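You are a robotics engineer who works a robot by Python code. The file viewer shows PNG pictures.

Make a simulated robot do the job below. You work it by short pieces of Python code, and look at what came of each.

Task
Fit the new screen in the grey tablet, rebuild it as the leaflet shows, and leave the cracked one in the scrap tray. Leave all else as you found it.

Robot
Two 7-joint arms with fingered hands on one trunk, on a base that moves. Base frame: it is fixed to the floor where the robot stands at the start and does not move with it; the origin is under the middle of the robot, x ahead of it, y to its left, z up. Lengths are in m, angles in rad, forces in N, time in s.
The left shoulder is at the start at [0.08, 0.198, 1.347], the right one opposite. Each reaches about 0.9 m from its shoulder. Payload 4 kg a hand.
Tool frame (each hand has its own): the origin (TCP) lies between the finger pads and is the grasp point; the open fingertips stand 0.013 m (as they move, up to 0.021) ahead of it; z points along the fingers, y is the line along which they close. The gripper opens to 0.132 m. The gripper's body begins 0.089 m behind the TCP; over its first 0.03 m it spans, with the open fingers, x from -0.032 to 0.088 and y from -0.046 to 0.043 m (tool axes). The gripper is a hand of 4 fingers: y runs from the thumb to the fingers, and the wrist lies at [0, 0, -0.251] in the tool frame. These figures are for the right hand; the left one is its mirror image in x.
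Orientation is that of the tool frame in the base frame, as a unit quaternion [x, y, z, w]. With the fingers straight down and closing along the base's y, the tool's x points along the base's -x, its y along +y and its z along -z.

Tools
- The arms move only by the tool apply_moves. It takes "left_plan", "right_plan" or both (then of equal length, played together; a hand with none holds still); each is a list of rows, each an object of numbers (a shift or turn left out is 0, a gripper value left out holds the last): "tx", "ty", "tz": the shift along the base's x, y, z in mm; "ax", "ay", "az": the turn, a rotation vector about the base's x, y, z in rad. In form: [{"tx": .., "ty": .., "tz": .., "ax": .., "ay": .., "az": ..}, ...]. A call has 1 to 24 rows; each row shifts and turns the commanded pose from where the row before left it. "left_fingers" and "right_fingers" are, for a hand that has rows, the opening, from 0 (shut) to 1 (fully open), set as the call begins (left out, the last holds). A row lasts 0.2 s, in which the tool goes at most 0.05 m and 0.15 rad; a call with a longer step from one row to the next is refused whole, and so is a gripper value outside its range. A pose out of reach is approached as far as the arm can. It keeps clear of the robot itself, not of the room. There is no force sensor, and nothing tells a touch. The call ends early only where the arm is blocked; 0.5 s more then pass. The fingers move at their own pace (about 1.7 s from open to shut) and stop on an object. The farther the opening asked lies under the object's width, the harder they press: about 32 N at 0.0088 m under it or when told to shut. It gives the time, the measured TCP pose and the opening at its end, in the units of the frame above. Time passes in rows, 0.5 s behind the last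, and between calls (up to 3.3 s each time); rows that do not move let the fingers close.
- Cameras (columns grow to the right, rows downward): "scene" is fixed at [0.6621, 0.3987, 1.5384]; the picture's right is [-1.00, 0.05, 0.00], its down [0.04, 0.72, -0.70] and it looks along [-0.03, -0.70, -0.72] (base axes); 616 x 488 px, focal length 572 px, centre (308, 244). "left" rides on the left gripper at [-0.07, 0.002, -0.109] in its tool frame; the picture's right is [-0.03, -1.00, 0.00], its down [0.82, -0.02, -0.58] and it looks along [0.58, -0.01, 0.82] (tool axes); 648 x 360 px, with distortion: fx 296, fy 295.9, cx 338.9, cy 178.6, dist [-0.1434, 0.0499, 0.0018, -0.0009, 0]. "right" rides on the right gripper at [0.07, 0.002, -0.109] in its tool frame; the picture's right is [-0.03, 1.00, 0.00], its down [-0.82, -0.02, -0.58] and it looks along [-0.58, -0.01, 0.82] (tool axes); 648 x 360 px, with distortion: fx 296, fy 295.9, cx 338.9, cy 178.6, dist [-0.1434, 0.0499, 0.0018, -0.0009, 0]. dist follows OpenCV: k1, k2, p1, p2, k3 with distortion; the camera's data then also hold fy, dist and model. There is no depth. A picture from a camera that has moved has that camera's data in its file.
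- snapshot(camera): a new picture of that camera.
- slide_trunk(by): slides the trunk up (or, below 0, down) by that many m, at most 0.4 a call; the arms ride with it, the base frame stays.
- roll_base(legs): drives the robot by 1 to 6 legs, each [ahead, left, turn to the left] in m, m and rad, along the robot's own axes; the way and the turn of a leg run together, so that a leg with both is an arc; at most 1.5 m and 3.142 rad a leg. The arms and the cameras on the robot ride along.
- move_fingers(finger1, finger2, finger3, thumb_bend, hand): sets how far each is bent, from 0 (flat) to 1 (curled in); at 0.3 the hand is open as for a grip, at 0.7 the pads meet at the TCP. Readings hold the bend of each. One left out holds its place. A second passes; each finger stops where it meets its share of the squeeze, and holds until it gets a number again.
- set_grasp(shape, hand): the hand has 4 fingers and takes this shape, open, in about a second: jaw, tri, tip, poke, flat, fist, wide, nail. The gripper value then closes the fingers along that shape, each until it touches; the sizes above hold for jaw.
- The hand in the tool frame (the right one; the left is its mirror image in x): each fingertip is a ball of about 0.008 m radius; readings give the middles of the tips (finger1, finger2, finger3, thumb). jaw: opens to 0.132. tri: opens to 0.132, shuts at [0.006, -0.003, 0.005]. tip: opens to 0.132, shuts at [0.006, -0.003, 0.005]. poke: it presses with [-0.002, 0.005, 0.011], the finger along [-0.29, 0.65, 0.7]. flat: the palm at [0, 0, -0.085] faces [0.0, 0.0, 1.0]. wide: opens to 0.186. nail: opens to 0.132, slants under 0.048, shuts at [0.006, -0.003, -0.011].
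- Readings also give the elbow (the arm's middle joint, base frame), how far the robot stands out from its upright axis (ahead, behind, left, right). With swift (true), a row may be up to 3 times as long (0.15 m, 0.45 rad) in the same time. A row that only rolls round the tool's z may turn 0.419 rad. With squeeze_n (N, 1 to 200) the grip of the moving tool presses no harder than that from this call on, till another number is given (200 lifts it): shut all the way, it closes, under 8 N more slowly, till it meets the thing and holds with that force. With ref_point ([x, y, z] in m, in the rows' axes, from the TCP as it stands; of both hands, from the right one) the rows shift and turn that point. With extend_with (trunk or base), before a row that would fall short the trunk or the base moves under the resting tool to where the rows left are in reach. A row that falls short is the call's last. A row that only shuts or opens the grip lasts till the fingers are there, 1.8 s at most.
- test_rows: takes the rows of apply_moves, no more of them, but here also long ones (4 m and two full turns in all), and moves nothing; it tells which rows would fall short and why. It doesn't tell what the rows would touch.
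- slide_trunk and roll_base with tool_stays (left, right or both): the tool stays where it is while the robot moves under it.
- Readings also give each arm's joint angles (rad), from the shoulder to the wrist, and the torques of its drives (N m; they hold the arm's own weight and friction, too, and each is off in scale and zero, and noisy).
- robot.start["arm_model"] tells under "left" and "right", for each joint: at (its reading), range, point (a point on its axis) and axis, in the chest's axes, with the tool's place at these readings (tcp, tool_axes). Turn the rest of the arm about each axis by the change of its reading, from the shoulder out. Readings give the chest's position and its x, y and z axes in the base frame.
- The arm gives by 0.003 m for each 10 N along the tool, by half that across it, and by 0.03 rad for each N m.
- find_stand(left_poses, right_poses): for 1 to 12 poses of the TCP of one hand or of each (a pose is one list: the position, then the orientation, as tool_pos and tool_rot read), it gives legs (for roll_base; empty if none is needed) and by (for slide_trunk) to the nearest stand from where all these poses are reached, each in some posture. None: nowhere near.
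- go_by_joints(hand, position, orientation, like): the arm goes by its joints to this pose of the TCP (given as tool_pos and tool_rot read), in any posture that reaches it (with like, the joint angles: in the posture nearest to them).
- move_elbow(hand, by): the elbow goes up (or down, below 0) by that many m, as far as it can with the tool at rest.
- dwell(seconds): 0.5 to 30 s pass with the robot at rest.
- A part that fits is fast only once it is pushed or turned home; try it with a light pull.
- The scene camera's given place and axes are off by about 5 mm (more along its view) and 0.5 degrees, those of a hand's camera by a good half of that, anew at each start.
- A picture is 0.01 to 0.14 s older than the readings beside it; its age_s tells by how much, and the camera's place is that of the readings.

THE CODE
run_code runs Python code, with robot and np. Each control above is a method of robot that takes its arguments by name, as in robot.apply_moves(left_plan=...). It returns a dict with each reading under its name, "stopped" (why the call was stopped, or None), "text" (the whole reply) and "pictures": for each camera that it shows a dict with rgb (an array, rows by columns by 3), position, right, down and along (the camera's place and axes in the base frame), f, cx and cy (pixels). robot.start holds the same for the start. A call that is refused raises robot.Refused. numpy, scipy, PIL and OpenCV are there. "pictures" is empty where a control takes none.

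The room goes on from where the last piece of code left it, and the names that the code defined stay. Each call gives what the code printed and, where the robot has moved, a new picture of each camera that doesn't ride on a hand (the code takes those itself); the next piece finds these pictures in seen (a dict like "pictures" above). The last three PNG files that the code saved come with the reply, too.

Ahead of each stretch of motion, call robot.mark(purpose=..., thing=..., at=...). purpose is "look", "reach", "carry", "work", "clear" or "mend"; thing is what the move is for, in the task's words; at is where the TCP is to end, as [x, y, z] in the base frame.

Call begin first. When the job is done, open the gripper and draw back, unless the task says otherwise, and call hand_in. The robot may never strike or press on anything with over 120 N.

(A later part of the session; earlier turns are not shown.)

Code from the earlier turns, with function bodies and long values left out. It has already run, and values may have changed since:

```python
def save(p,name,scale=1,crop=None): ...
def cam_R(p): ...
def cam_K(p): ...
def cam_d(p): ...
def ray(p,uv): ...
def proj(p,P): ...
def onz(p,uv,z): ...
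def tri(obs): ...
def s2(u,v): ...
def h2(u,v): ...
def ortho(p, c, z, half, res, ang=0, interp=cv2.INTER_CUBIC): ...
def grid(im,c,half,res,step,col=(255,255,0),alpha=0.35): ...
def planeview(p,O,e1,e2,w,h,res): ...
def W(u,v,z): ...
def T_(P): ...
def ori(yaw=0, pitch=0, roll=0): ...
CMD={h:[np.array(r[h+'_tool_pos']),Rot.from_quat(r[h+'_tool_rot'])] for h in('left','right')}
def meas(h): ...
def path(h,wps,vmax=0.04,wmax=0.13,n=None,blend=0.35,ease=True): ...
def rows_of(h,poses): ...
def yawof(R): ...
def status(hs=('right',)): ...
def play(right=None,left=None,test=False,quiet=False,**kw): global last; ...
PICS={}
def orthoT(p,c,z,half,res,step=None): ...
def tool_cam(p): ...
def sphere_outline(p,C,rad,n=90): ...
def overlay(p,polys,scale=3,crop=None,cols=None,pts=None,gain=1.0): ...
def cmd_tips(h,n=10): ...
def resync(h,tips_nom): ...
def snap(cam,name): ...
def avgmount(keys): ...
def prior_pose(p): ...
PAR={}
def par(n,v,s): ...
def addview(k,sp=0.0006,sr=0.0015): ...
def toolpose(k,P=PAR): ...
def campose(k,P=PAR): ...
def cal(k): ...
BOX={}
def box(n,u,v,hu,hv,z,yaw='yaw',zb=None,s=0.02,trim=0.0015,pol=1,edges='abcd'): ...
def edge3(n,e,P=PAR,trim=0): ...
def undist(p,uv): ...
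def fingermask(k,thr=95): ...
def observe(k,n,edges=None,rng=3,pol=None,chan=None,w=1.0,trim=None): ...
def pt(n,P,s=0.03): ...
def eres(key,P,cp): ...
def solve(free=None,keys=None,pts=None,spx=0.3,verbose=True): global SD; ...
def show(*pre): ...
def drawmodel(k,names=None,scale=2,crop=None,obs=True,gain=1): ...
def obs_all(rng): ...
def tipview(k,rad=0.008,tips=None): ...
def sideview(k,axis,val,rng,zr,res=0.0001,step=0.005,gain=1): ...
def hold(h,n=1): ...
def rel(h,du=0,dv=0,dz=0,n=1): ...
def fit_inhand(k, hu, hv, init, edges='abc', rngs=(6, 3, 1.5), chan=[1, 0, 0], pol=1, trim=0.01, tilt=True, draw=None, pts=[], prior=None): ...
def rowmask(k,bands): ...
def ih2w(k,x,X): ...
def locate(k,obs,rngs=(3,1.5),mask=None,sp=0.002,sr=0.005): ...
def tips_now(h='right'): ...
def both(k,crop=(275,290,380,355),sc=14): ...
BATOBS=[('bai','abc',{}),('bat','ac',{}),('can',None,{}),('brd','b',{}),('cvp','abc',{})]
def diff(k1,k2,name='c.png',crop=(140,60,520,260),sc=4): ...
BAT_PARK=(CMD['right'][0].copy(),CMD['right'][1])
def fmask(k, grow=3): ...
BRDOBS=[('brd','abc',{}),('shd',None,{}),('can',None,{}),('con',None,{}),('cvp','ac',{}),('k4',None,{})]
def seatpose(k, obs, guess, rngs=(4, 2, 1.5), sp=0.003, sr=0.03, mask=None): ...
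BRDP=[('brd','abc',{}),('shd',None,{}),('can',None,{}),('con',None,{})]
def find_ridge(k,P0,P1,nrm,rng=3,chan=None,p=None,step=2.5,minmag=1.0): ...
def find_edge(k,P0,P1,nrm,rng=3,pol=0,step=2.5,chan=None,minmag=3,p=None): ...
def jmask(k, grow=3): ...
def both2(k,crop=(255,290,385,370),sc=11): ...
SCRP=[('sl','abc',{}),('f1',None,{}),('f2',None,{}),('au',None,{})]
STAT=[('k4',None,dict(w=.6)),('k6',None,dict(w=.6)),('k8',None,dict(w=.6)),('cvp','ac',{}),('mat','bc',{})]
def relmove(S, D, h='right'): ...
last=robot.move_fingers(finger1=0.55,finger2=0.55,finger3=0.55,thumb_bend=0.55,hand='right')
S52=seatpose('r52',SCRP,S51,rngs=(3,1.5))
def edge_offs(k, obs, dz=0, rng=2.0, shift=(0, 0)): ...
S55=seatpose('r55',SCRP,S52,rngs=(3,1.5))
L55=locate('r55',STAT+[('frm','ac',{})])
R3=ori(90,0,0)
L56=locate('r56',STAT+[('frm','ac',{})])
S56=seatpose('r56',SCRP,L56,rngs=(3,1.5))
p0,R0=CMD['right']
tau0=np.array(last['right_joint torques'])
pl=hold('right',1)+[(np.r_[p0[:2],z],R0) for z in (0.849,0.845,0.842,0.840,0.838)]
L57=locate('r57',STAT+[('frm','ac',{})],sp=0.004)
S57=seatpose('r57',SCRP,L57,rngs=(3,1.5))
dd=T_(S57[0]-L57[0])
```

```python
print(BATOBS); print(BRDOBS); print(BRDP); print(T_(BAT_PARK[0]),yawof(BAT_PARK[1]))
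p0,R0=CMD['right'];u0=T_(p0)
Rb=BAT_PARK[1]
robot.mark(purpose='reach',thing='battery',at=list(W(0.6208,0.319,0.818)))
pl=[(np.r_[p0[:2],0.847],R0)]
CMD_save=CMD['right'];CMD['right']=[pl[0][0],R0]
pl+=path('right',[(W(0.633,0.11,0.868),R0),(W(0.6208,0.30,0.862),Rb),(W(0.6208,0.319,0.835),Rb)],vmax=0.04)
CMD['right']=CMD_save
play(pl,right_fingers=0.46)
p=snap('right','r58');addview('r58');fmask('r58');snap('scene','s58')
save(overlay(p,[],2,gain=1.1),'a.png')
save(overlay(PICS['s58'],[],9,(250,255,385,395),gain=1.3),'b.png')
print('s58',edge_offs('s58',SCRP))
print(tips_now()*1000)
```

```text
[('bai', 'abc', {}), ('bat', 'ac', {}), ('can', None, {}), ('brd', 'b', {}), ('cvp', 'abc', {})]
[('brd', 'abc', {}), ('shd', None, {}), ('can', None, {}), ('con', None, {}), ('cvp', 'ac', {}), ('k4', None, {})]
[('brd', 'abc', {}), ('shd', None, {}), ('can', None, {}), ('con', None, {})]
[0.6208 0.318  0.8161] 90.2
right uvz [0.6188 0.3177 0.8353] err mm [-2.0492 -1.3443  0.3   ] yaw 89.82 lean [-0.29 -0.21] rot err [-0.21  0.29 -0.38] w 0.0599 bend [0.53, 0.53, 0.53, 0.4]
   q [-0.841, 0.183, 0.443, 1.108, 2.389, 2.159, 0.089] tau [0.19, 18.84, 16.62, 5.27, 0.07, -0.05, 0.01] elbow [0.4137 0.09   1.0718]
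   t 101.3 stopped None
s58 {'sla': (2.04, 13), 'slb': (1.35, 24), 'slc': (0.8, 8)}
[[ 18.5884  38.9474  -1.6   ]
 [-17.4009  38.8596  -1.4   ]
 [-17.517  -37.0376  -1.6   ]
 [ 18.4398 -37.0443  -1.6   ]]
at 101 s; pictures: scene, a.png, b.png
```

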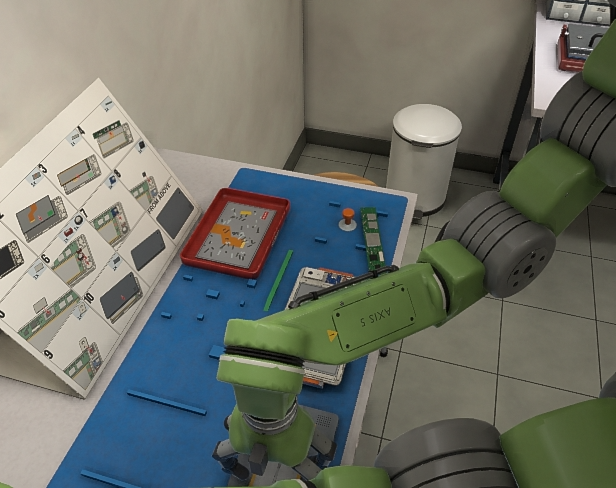

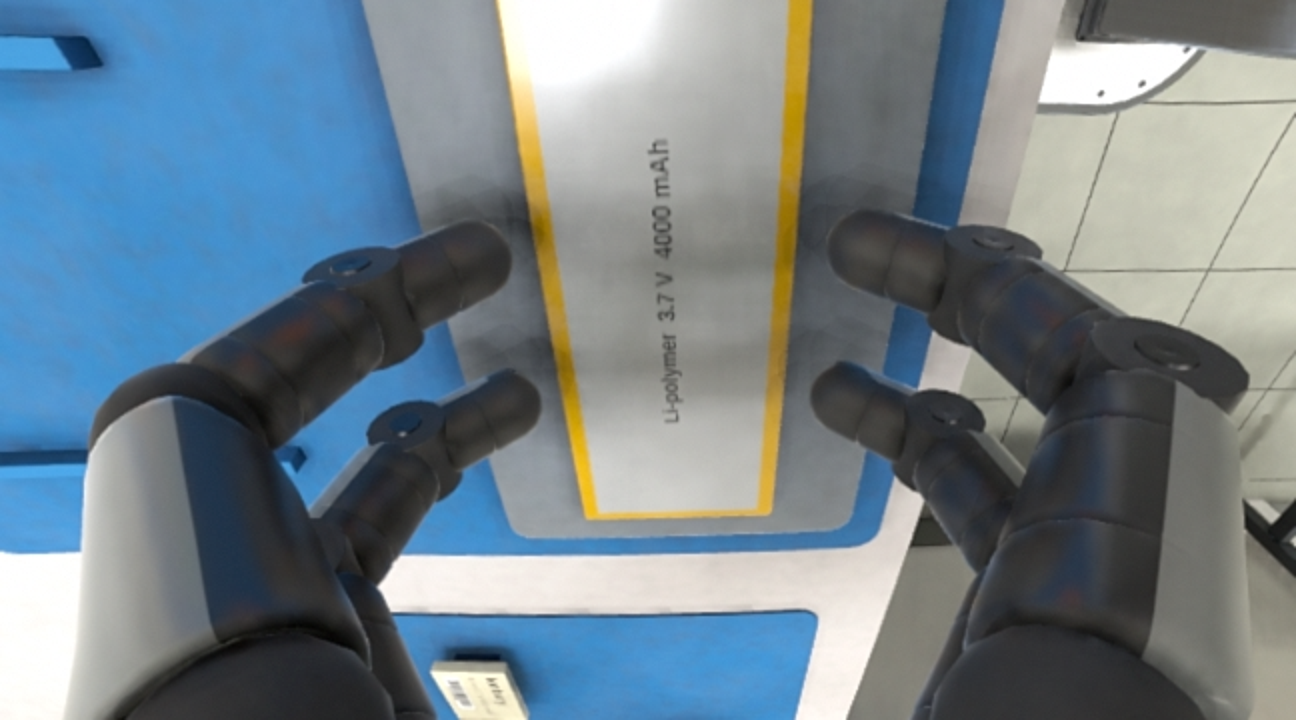

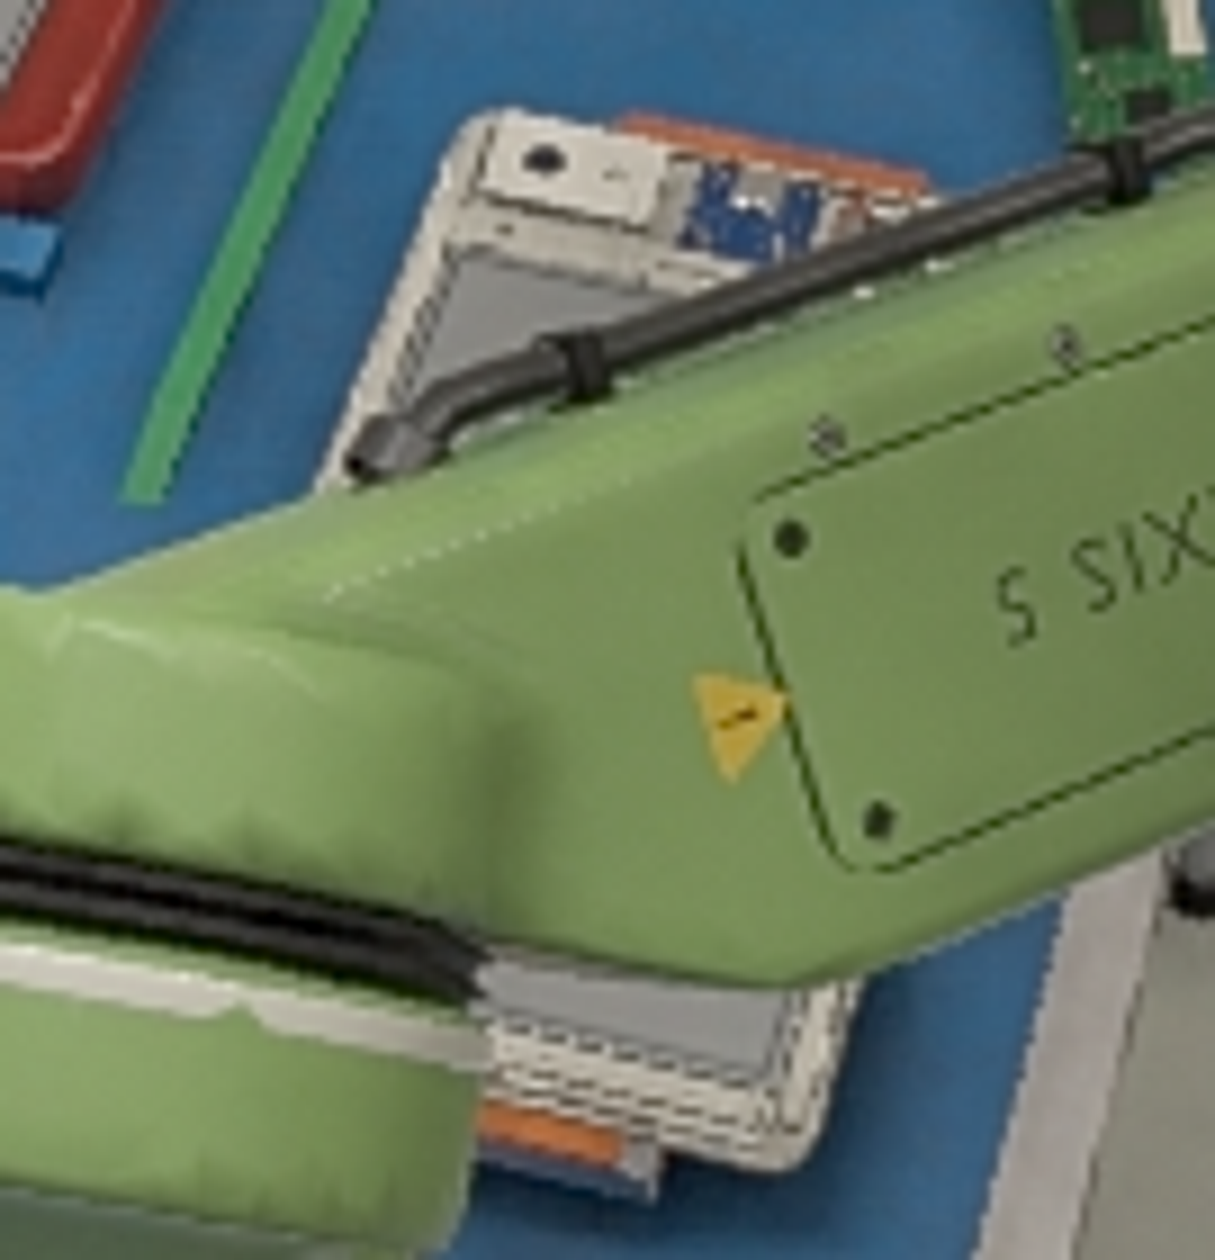

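```python
BATP=[('bai','abc',{}),('bat','abc',{})]
print({k:BOX[k] for k in ('bai','bat','red')},{k:round(float(v),5) for k,v in PAR.items() if k.split('_')[0] in('bai','bat','red','zb','cvp')})
L58=locate('r58',[('cvp','abc',{}),('mat','bc',{})])
g=(W(0.6154,0.088,0.8357+0.0185),ori(90))
S58=seatpose('r58',BATP,g,rngs=(6,3,1.5))
save(drawmodel('r58p',['bai','bat'],scale=3,crop=(130,0,530,300)),'a.png')
print('TCP over battery top',(S58[0][2]-0.8357)*1e3,'battery top at',L58[0][2]-(S58[0][2]-0.8357))
for k in ('r13','r14','r15','r16','r17','r18','r19'):
    if k in PICS:
        p=PICS[k];print(k,T_(p['cp']),T_(toolpose(k)[0]),p['w'],(np.array(p.get('tips',[[0,0,0]]))*1e3).round(1).tolist())
```

```text
{'bai': {'z': 'bat_z', 'yaw': 'yaw', 'zb': None, 'trim': 0.004, 'pol': -1, 'edges': 'abcd', 'chan': [1, 0, -1]}, 'bat': {'z': 'bat_z', 'yaw': 'yaw', 'zb': None, 'trim': 0.012, 'pol': 1, 'edges': 'abcd', 'chan': [1, 0, -1]}, 'red': {'z': 'bat_z', 'yaw': 'yaw', 'zb': None, 'trim': 0.001, 'pol': 1, 'edges': 'abcd', 'chan': [1, -1, 0]}} {'cvp_u': 0.62125, 'cvp_v': 0.31436, 'cvp_hu': 0.05769, 'cvp_hv': 0.10151, 'cvp_z': 0.81133, 'cvp_yaw': 0.00682, 'bat_u': 0.61544, 'bat_v': 0.088, 'bat_hu': 0.02984, 'bat_hv': 0.08264, 'bat_z': 0.83567, 'bai_u': 0.61532, 'bai_v': 0.09288, 'bai_hu': 0.02528, 'bai_hv': 0.07438, 'red_u': 0.62498, 'red_v': 0.01209, 'red_hu': 0.00507, 'red_hv': 0.0029}
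r58 located uvz [0.6205 0.3181 0.8339] vs cmd mm [-0.34 -0.93 -1.12] yaw 89.88 lean [-0.11 -0.27] sd [np.float64(0.18), np.float64(0.43), np.float64(0.11), np.float64(2.12), np.float64(2.08), np.float64(1.13)]
r58p located uvz [0.6144 0.087  0.8542] vs cmd mm [-0.95 -1.05 -0.02] yaw 89.72 lean [-0.04  0.  ] sd [np.float64(0.28), np.float64(0.64), np.float64(0.19), np.float64(5.18), np.float64(7.52), np.float64(1.1)]
TCP over battery top 18.48434366286533 battery top at 0.8153973199950464
Traceback (most recent call last):
  File "code90", line 10, in <module>
    p=PICS[k];print(k,T_(p['cp']),T_(toolpose(k)[0]),p['w'],(np.array(p.get('tips',[[0,0,0]]))*1e3).round(1).tolist())
                                     ~~~~~~~~^^^
  File "code16", line 27, in toolpose
    return p['pp']+d[:3],cv2.Rodrigues(d[3:])[0]@p['pR'].as_matrix()
                         ~~~~~~~~~~~~~^^^^^^^
cv2.error: OpenCV(4.12.0) /io/opencv/modules/calib3d/src/calibration_base.cpp:151: error: (-210:Unsupported format or combination of formats) The matrices must have 32f or 64f data type in function 'Rodrigues'
at 101 s; pictures: a.png
```

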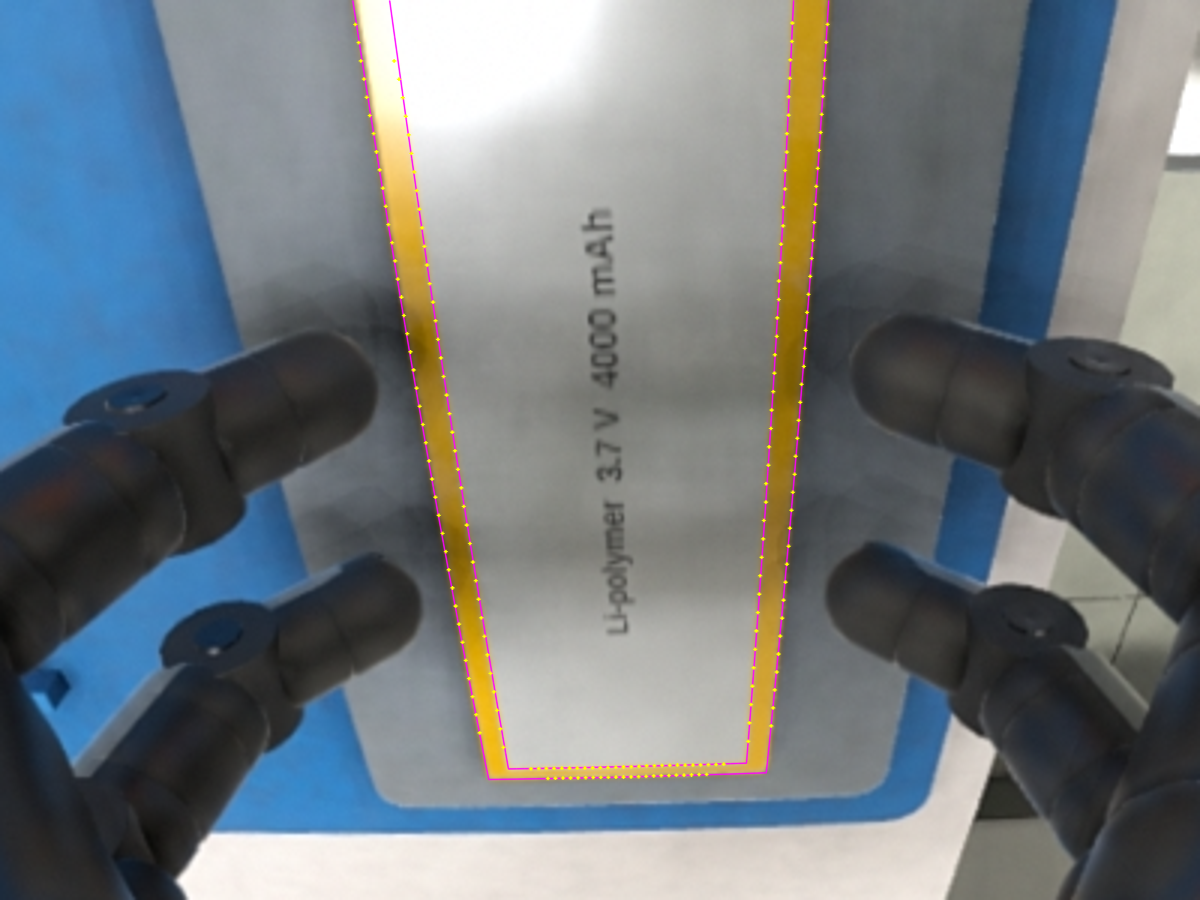

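```python
for k in [f'r{i}' for i in range(11,30)]:
    if k in PICS:
        p=PICS[k]
        try: tp=T_(toolpose(k)[0])
        except Exception: tp=None
        print(k,T_(p['cp']),tp,p['w'],(np.array(p.get('tips',[[0,0,0]]))*1e3).round(1)[:,1:].tolist())
```

```text
r11 [0.635 0.025 0.895] [0.6346 0.024  0.8959] 0.1318 [[74.3, 5.4], [74.5, 5.6], [-74.1, 5.6], [-74.0, 4.8]]
r12 [0.635 0.025 0.895] [0.6355 0.0244 0.8963] 0.1318 [[74.3, 5.4], [74.5, 5.6], [-74.1, 5.6], [-74.0, 4.8]]
r13 [0.616 0.08  0.875] None 0.0819 [[45.2, 5.1], [45.6, 5.4], [-44.5, 5.0], [-49.2, 5.8]]
r14 [0.6154 0.088  0.858 ] [0.6156 0.0878 0.8579] 0.0564 [[32.4, -6.2], [32.9, -5.1], [-31.9, -6.1], [-35.2, -4.6]]
r15 [0.615  0.088  0.8445] [0.6145 0.0883 0.8438] 0.0601 [[37.8, -1.7], [38.1, -1.2], [-38.1, -2.0], [-37.9, -2.0]]
r16 [0.615 0.088 0.84 ] [0.6152 0.0883 0.8391] 0.0601 [[37.8, -1.7], [38.1, -1.2], [-38.1, -2.0], [-37.9, -2.0]]
r17 [0.615 0.088 0.837] [0.6156 0.0885 0.8383] 0.0601 [[37.8, -1.7], [38.1, -1.2], [-38.1, -2.2], [-37.8, -3.3]]
r18 [0.615 0.088 0.834] [0.6155 0.0876 0.8331] 0.0506 [[32.7, -8.7], [33.1, -10.4], [-33.8, -8.5], [-34.1, -6.6]]
r19 [0.615 0.088 0.843] [0.615  0.0878 0.8428] 0.0513 [[32.7, -8.7], [33.1, -10.4], [-33.6, -7.6], [-34.1, -6.6]]
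r20 [0.6208 0.318  0.819 ] [0.6213 0.3197 0.817 ] 0.0514 [[34.3, -8.0], [34.1, -8.1], [-33.6, -9.6], [-33.4, -7.1]]
r21 [0.6208 0.318  0.8161] [0.6216 0.319  0.8147] 0.0514 [[34.3, -8.0], [34.1, -8.1], [-33.6, -9.6], [-33.4, -7.1]]
r22 [0.6208 0.318  0.8421] [0.621  0.3179 0.8417] 0.0638 [[41.0, 1.2], [40.4, 1.3], [-41.0, 0.7], [-39.3, 0.9]]
r23 [0.666 0.088 0.85 ] [0.6674 0.0891 0.847 ] 0.0362 [[25.2, -11.1], [28.0, -12.1], [-26.0, -10.8], [-25.2, -11.5]]
r24 [0.665  0.0869 0.833 ] [0.6655 0.0882 0.8317] 0.0278 [[21.7, -11.7], [20.2, -12.5], [-19.8, -10.3], [-21.6, -11.0]]
r25 [0.6657 0.0869 0.8288] [0.6667 0.088  0.8275] 0.0288 [[22.9, -11.4], [22.6, -10.8], [-22.3, -11.5], [-23.4, -10.9]]
r26 [0.6657 0.0869 0.8278] [0.6668 0.0879 0.8276] 0.0243 [[20.2, -11.3], [20.6, -10.5], [-20.1, -11.8], [-19.8, -10.9]]
r27 [0.6657 0.0869 0.8368] [0.6658 0.0873 0.8363] 0.0233 [[20.2, -11.3], [19.2, -11.1], [-20.1, -11.8], [-19.8, -10.9]]
r28 [ 0.5895 -0.1435  0.832 ] [ 0.5897 -0.1448  0.8311] 0.0233 [[20.2, -11.3], [19.2, -11.1], [-20.1, -11.8], [-19.8, -10.9]]
r29 [ 0.5918 -0.1422  0.8081] [ 0.5921 -0.1428  0.8073] 0.0233 [[20.2, -11.3], [19.2, -11.1], [-20.1, -11.8], [-19.8, -10.9]]
at 101 s; pictures: none, as the robot has not moved
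```

```python
p0,R0=CMD['right'];u0=T_(p0)
R4=ori(90.5,0.1,0.1)
q=W(u0[0]+0.0011,u0[1]+0.001,0)
pl=[(q+[0,0,z],R4) for z in (0.831,0.824,0.8195,0.8168)]
play(pl)
def look(k,crop=(255,290,385,370),sc=11,gain=1.3,mask=fmask,hc=(130,40,530,260)):
    p=snap('right','r'+k);addview('r'+k);mask('r'+k);save(overlay(p,[],4,hc,gain=gain),'a.png')
    snap('scene','s'+k);save(overlay(PICS['s'+k],[],sc,crop,gain=1.5),'b.png')
look('59',crop=(200,390,350,488),sc=9)
S59=seatpose('r59',BATP,(W(0.6155,0.088,0.8383),ori(90)),rngs=(5,2.5,1.5))
print('TCP over battery top',(S59[0][2]-0.8357)*1e3)
print(tips_now()*1000)
```

```text
right uvz [0.6209 0.319  0.8176] err mm [-0.9856 -0.9555  0.8   ] yaw 90.40 lean [0.23 0.12] rot err [ 0.02 -0.13 -0.1 ] w 0.06 bend [0.53, 0.53, 0.53, 0.4]
   q [-0.841, 0.206, 0.396, 1.087, 2.436, 2.075, 0.127] tau [0.32, 17.71, 13.76, 3.96, 0.06, -0.34, 0.07] elbow [0.4107 0.0906 1.0707]
   t 102.5 stopped None
r59p located uvz [0.6162 0.0889 0.8381] vs cmd mm [ 0.7   0.9  -0.22] yaw 90.21 lean [0.42 0.3 ] sd [np.float64(0.19), np.float64(0.53), np.float64(0.15), np.float64(4.11), np.float64(6.46), np.float64(0.97)]
TCP over battery top 2.375348473629413
[[ 18.5123  38.8578  -1.5004]
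 [-17.5328  39.9733  -1.44  ]
 [-17.415  -37.0298  -1.5047]
 [ 18.5398 -37.1646  -1.5667]]
at 103 s; pictures: scene, a.png, b.png
```

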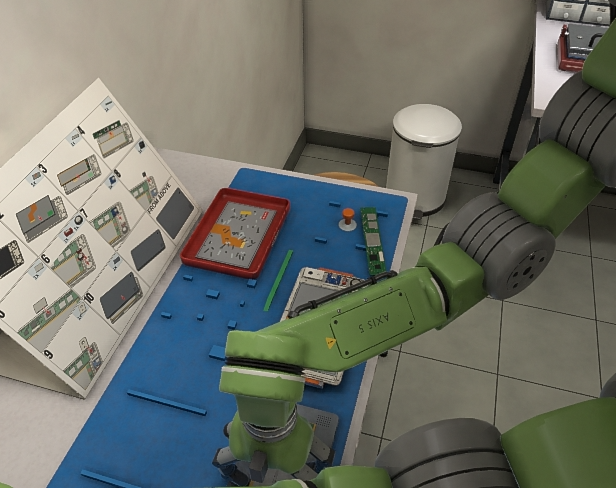

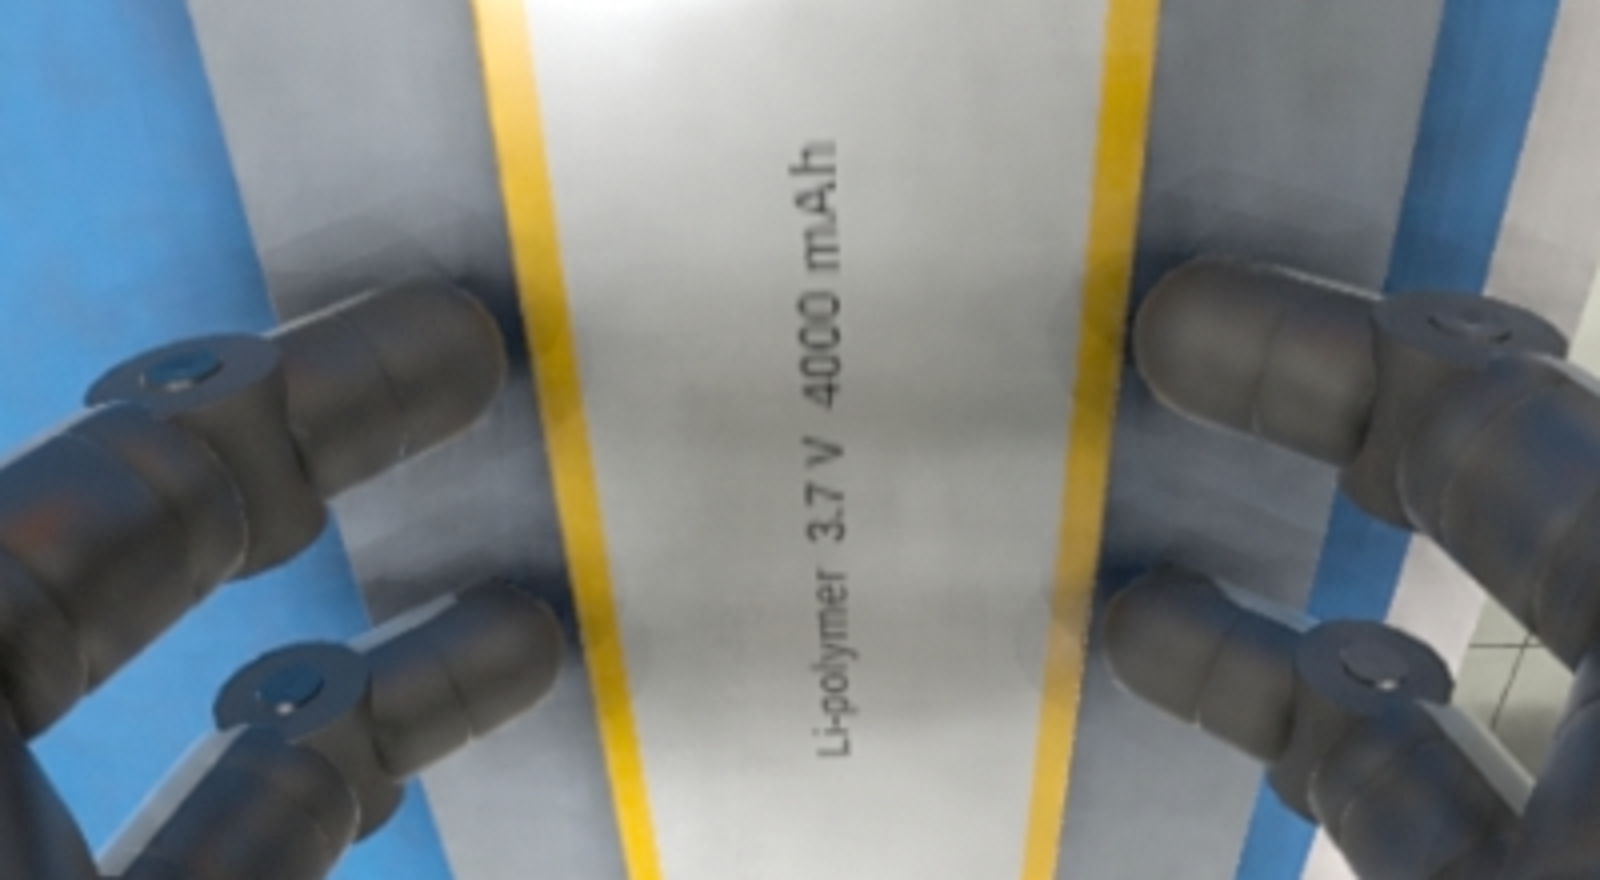

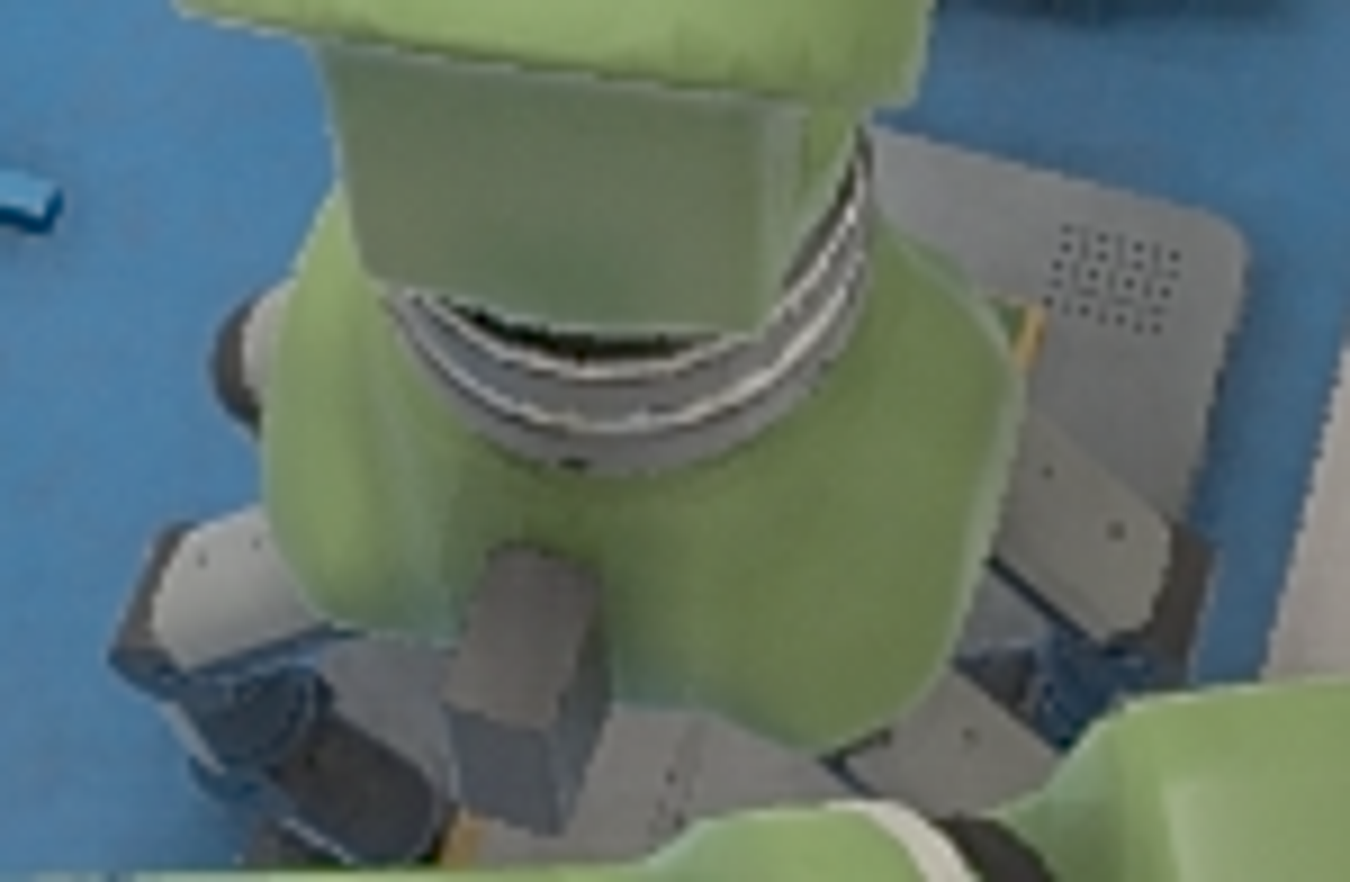

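```python
play(rel('right',0,0,-0.003,1)+[(CMD['right'][0]+[0,0,-0.003],CMD['right'][1])]*2,right_fingers=0,squeeze_n=20)
look('60',crop=(200,390,350,488),sc=9)
S60=seatpose('r60',BATP,(W(0.616,0.0885,0.8331),ori(90)),rngs=(5,2.5,1.5))
print('TCP over battery top',(S60[0][2]-0.8357)*1e3)
print(tips_now()*1000)
```

```text
right uvz [0.6219 0.3183 0.8137] err mm [ 0.0044 -1.6697 -0.1   ] yaw 90.40 lean [0.16 0.03] rot err [-0.07 -0.06 -0.1 ] w 0.052 bend [0.57, 0.58, 0.57, 0.4]
   q [-0.843, 0.208, 0.387, 1.082, 2.445, 2.058, 0.138] tau [0.32, 18.44, 14.69, 5.0, -0.24, -0.17, -0.04] elbow [0.4134 0.0873 1.0692]
   t 103.6 stopped None
r60p located uvz [0.6152 0.0887 0.8335] vs cmd mm [-0.84  0.18  0.35] yaw 89.73 lean [0.39 0.17] sd [np.float64(0.18), np.float64(0.51), np.float64(0.15), np.float64(3.76), np.float64(6.15), np.float64(0.91)]
TCP over battery top -2.2481069221216288
[[ 18.448   34.0091  -7.4918]
 [-17.5389  34.0492  -7.4296]
 [-17.4384 -33.0241  -7.5117]
 [ 18.4025 -30.0611  -8.5789]]
at 104 s; pictures: scene, a.png, b.png
```

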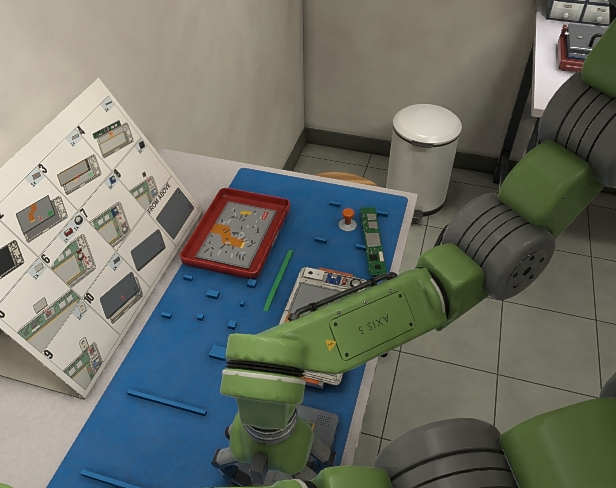

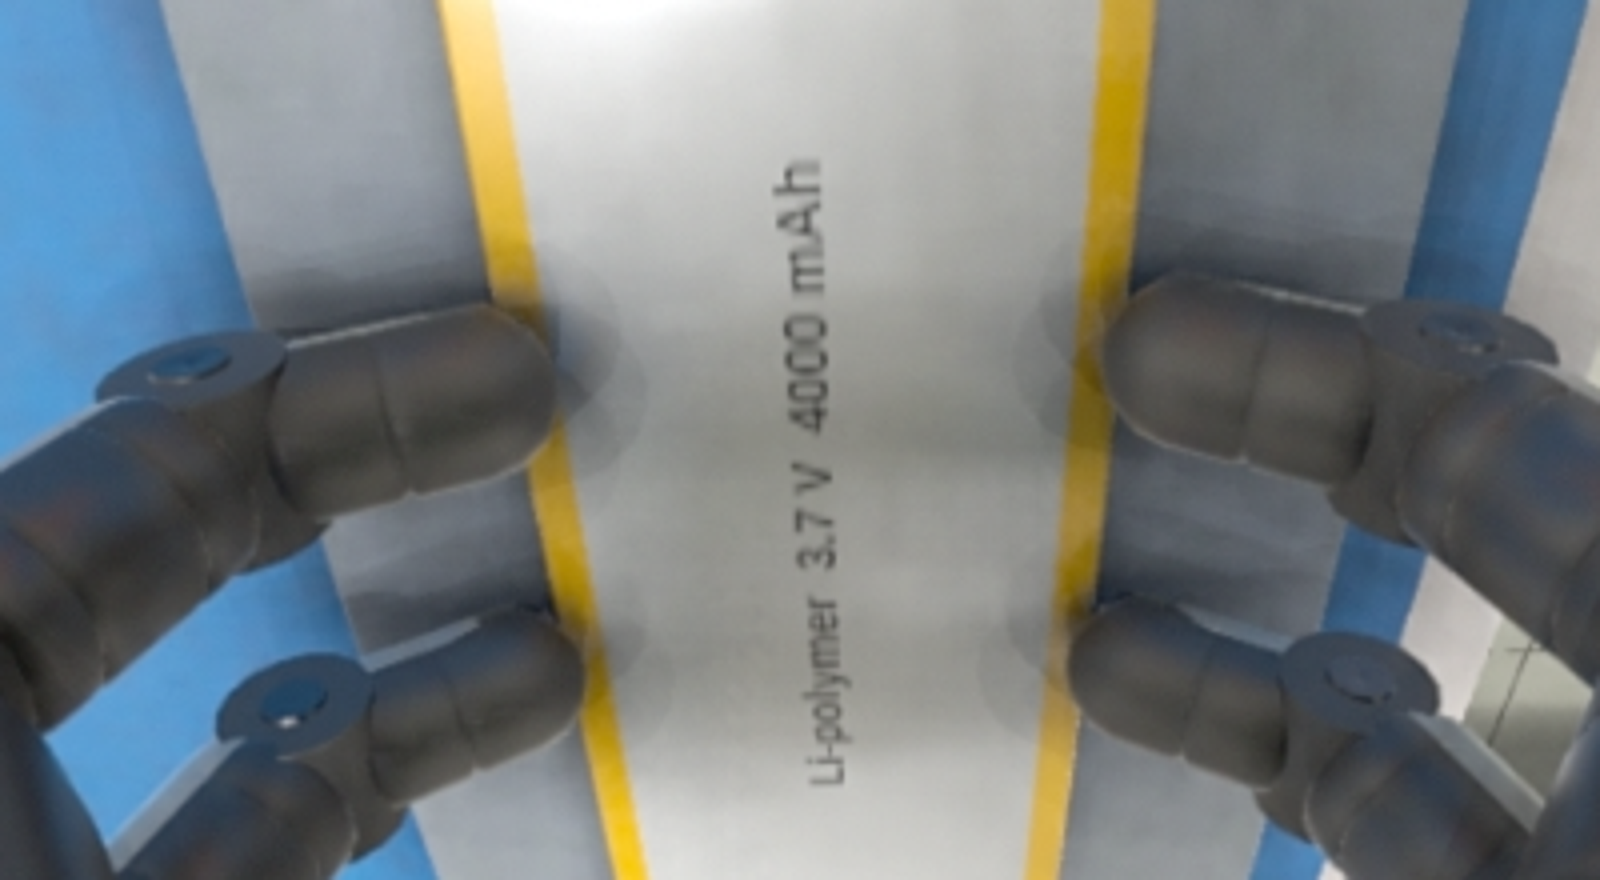

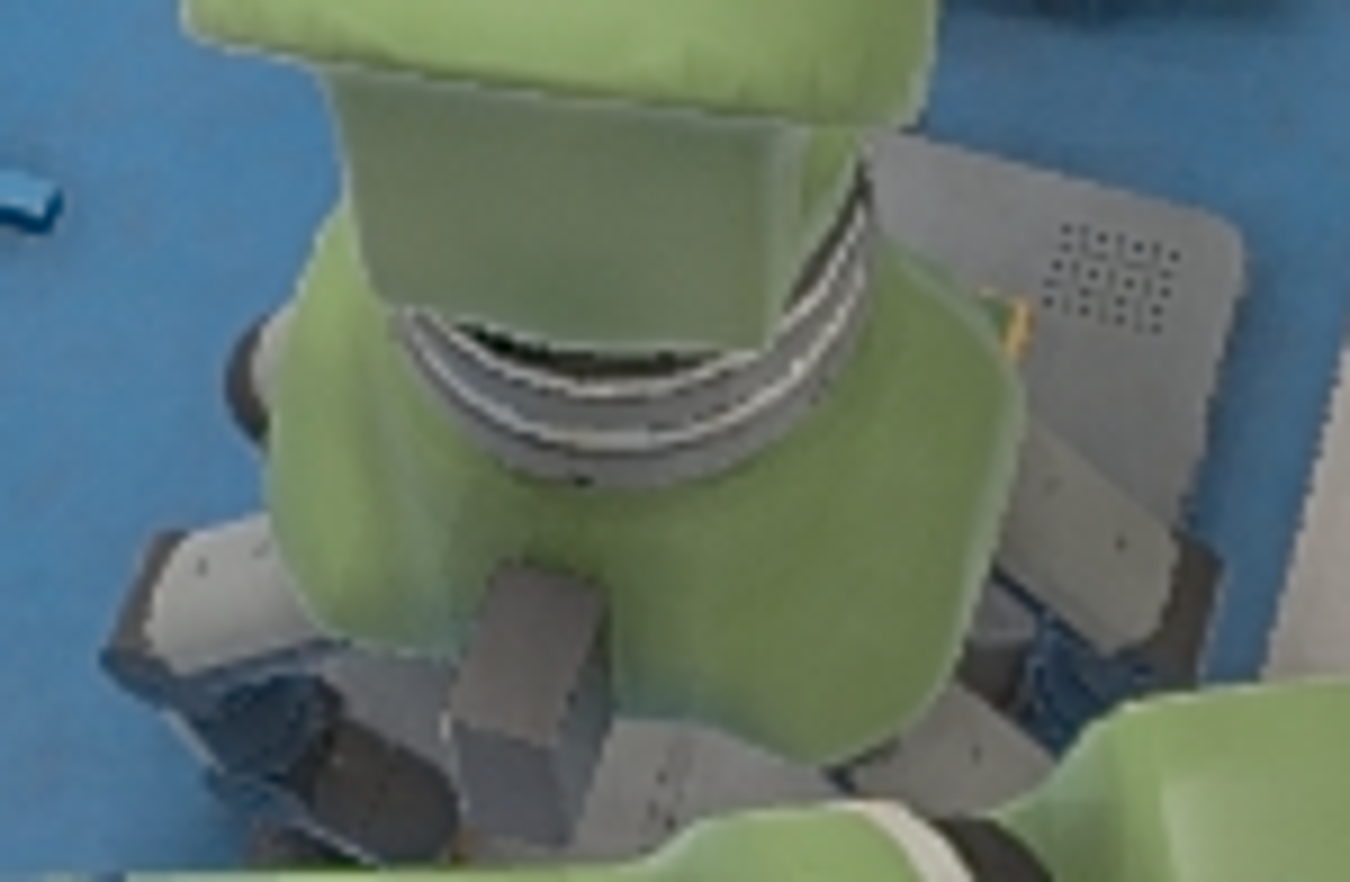

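```python
robot.mark(purpose='mend',thing='battery',at=list(CMD['right'][0]+[0,0,-0.0015]))
play(hold('right',1)+rel('right',0.0003,0,-0.0015,1),right_fingers=0.435)
look('61',crop=(200,390,350,488),sc=9)
S61=seatpose('r61',BATP,(W(0.6155,0.0885,0.835),ori(90)),rngs=(5,2.5,1.5))
print('TCP over battery top',(S61[0][2]-0.8357)*1e3)
print(tips_now()*1000)
```

```text
right uvz [0.6221 0.3198 0.8161] err mm [-0.0621 -0.2118  3.8   ] yaw 90.40 lean [0.23 0.12] rot err [ 0.02 -0.13 -0.1 ] w 0.057 bend [0.54, 0.54, 0.55, 0.4]
   q [-0.841, 0.215, 0.386, 1.079, 2.445, 2.061, 0.136] tau [0.52, 15.39, 11.56, 3.69, 0.04, -0.33, 0.01] elbow [0.4128 0.088  1.0708]
   t 105.1 stopped None
r61p located uvz [0.6146 0.0892 0.8353] vs cmd mm [-0.92  0.68  0.33] yaw 89.69 lean [0.33 0.29] sd [np.float64(0.18), np.float64(0.52), np.float64(0.15), np.float64(3.96), np.float64(6.29), np.float64(0.96)]
TCP over battery top -0.3653198472710617
[[ 18.5306  37.9821  -4.5989]
 [-17.5204  37.8328  -4.5363]
 [-17.4782 -35.0272  -4.5081]
 [ 18.4358 -37.154   -4.5665]]
at 105 s; pictures: scene, a.png, b.png
```

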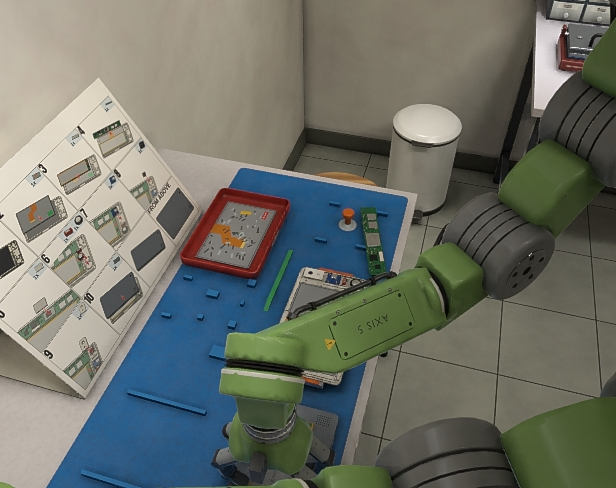

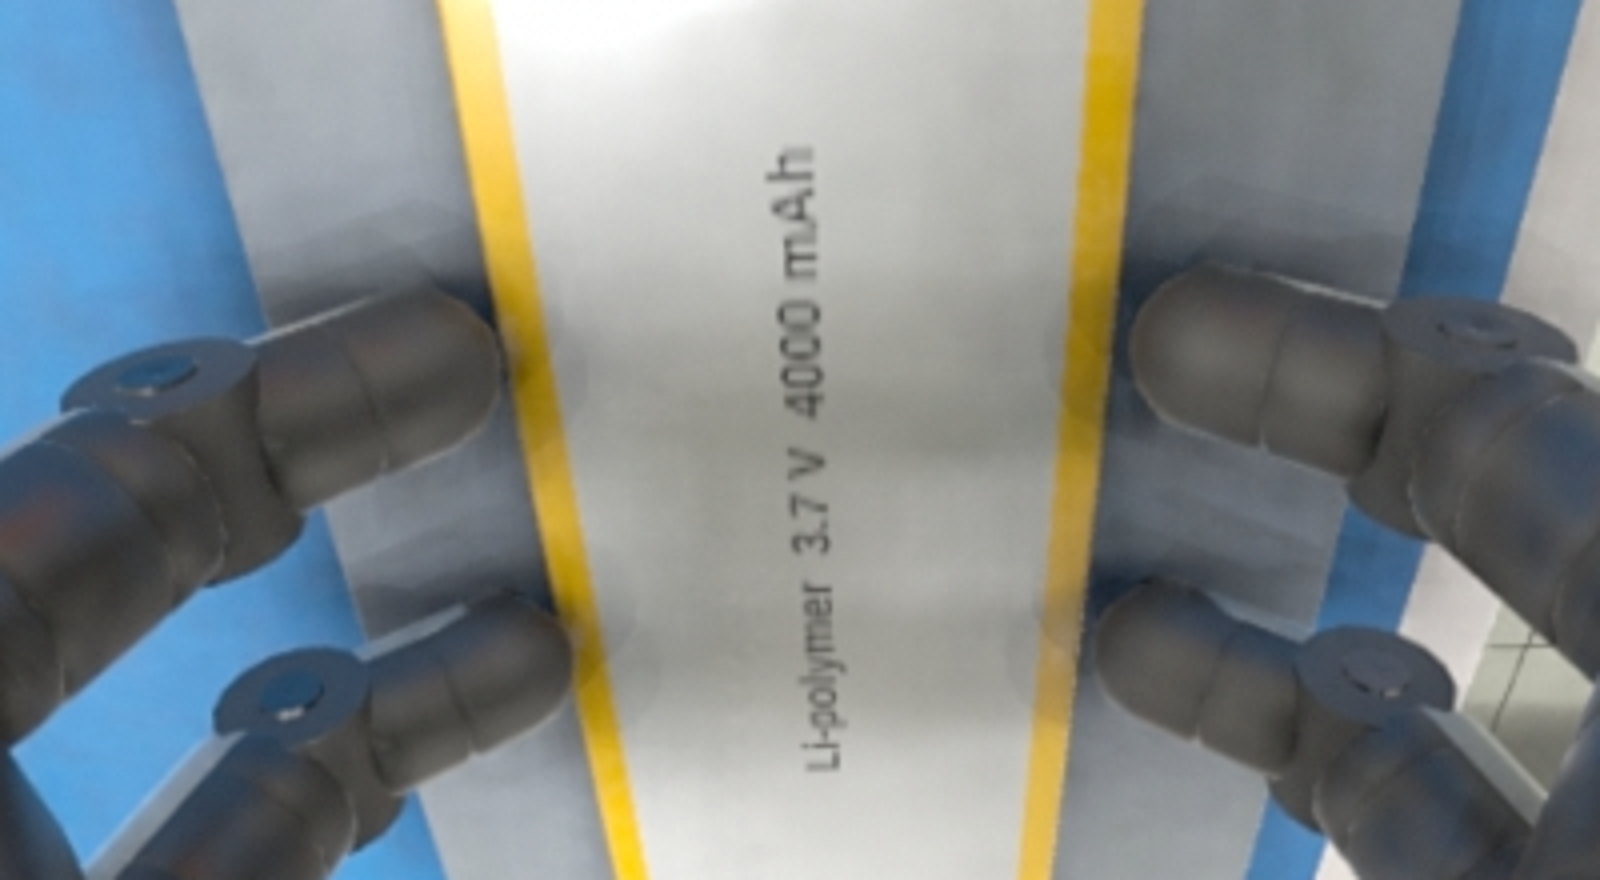

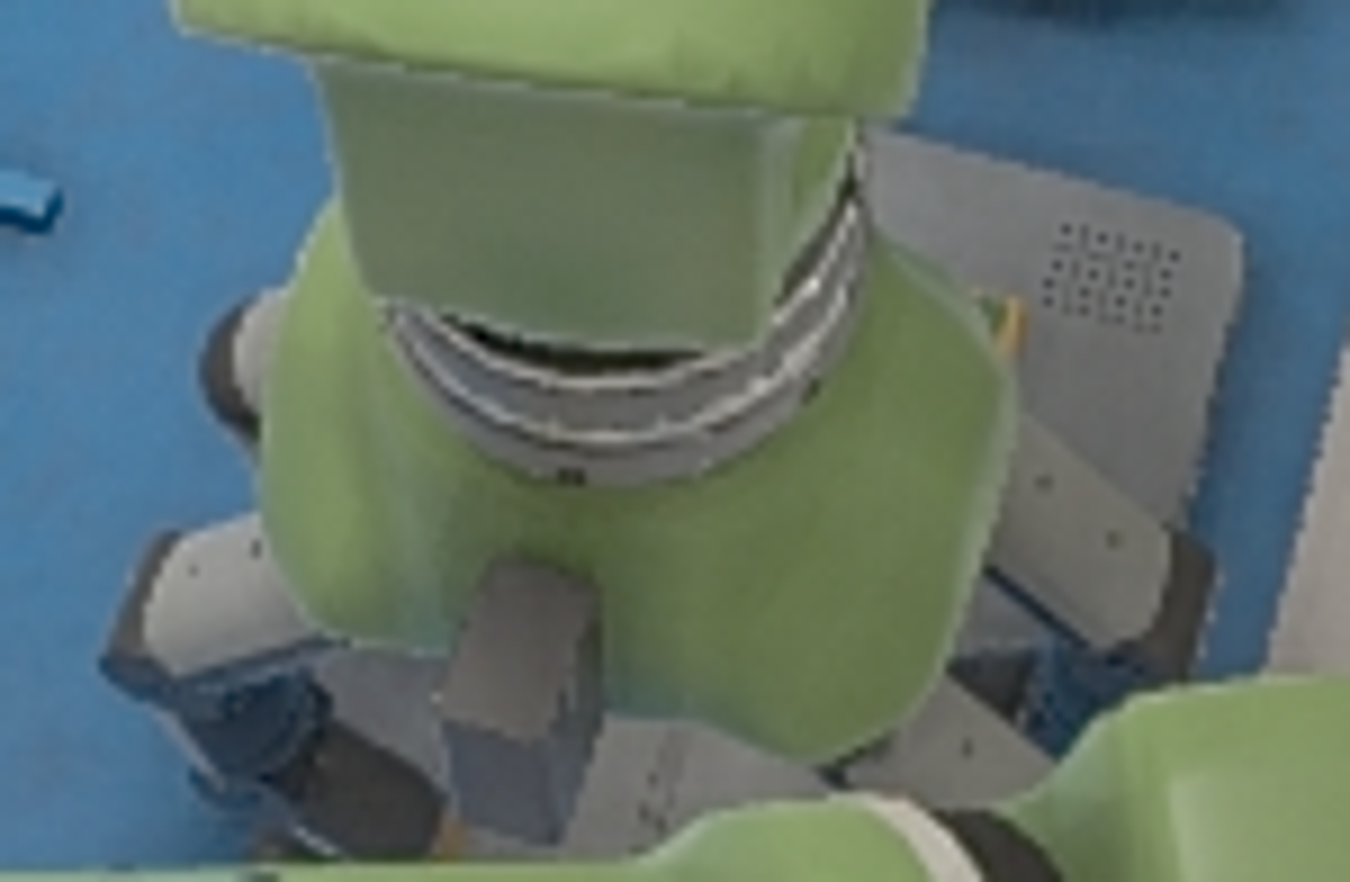

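```python
ims=[]
for k in ('r19','r20','r60','r61'):
    p=PICS[k];ims.append(overlay(p,[],5,(200,95,460,230),gain=1.5))
save(np.vstack(ims[:2]),'a.png');save(np.vstack(ims[2:]),'b.png')
```

```text
at 105 s; pictures: a.png, b.png
```

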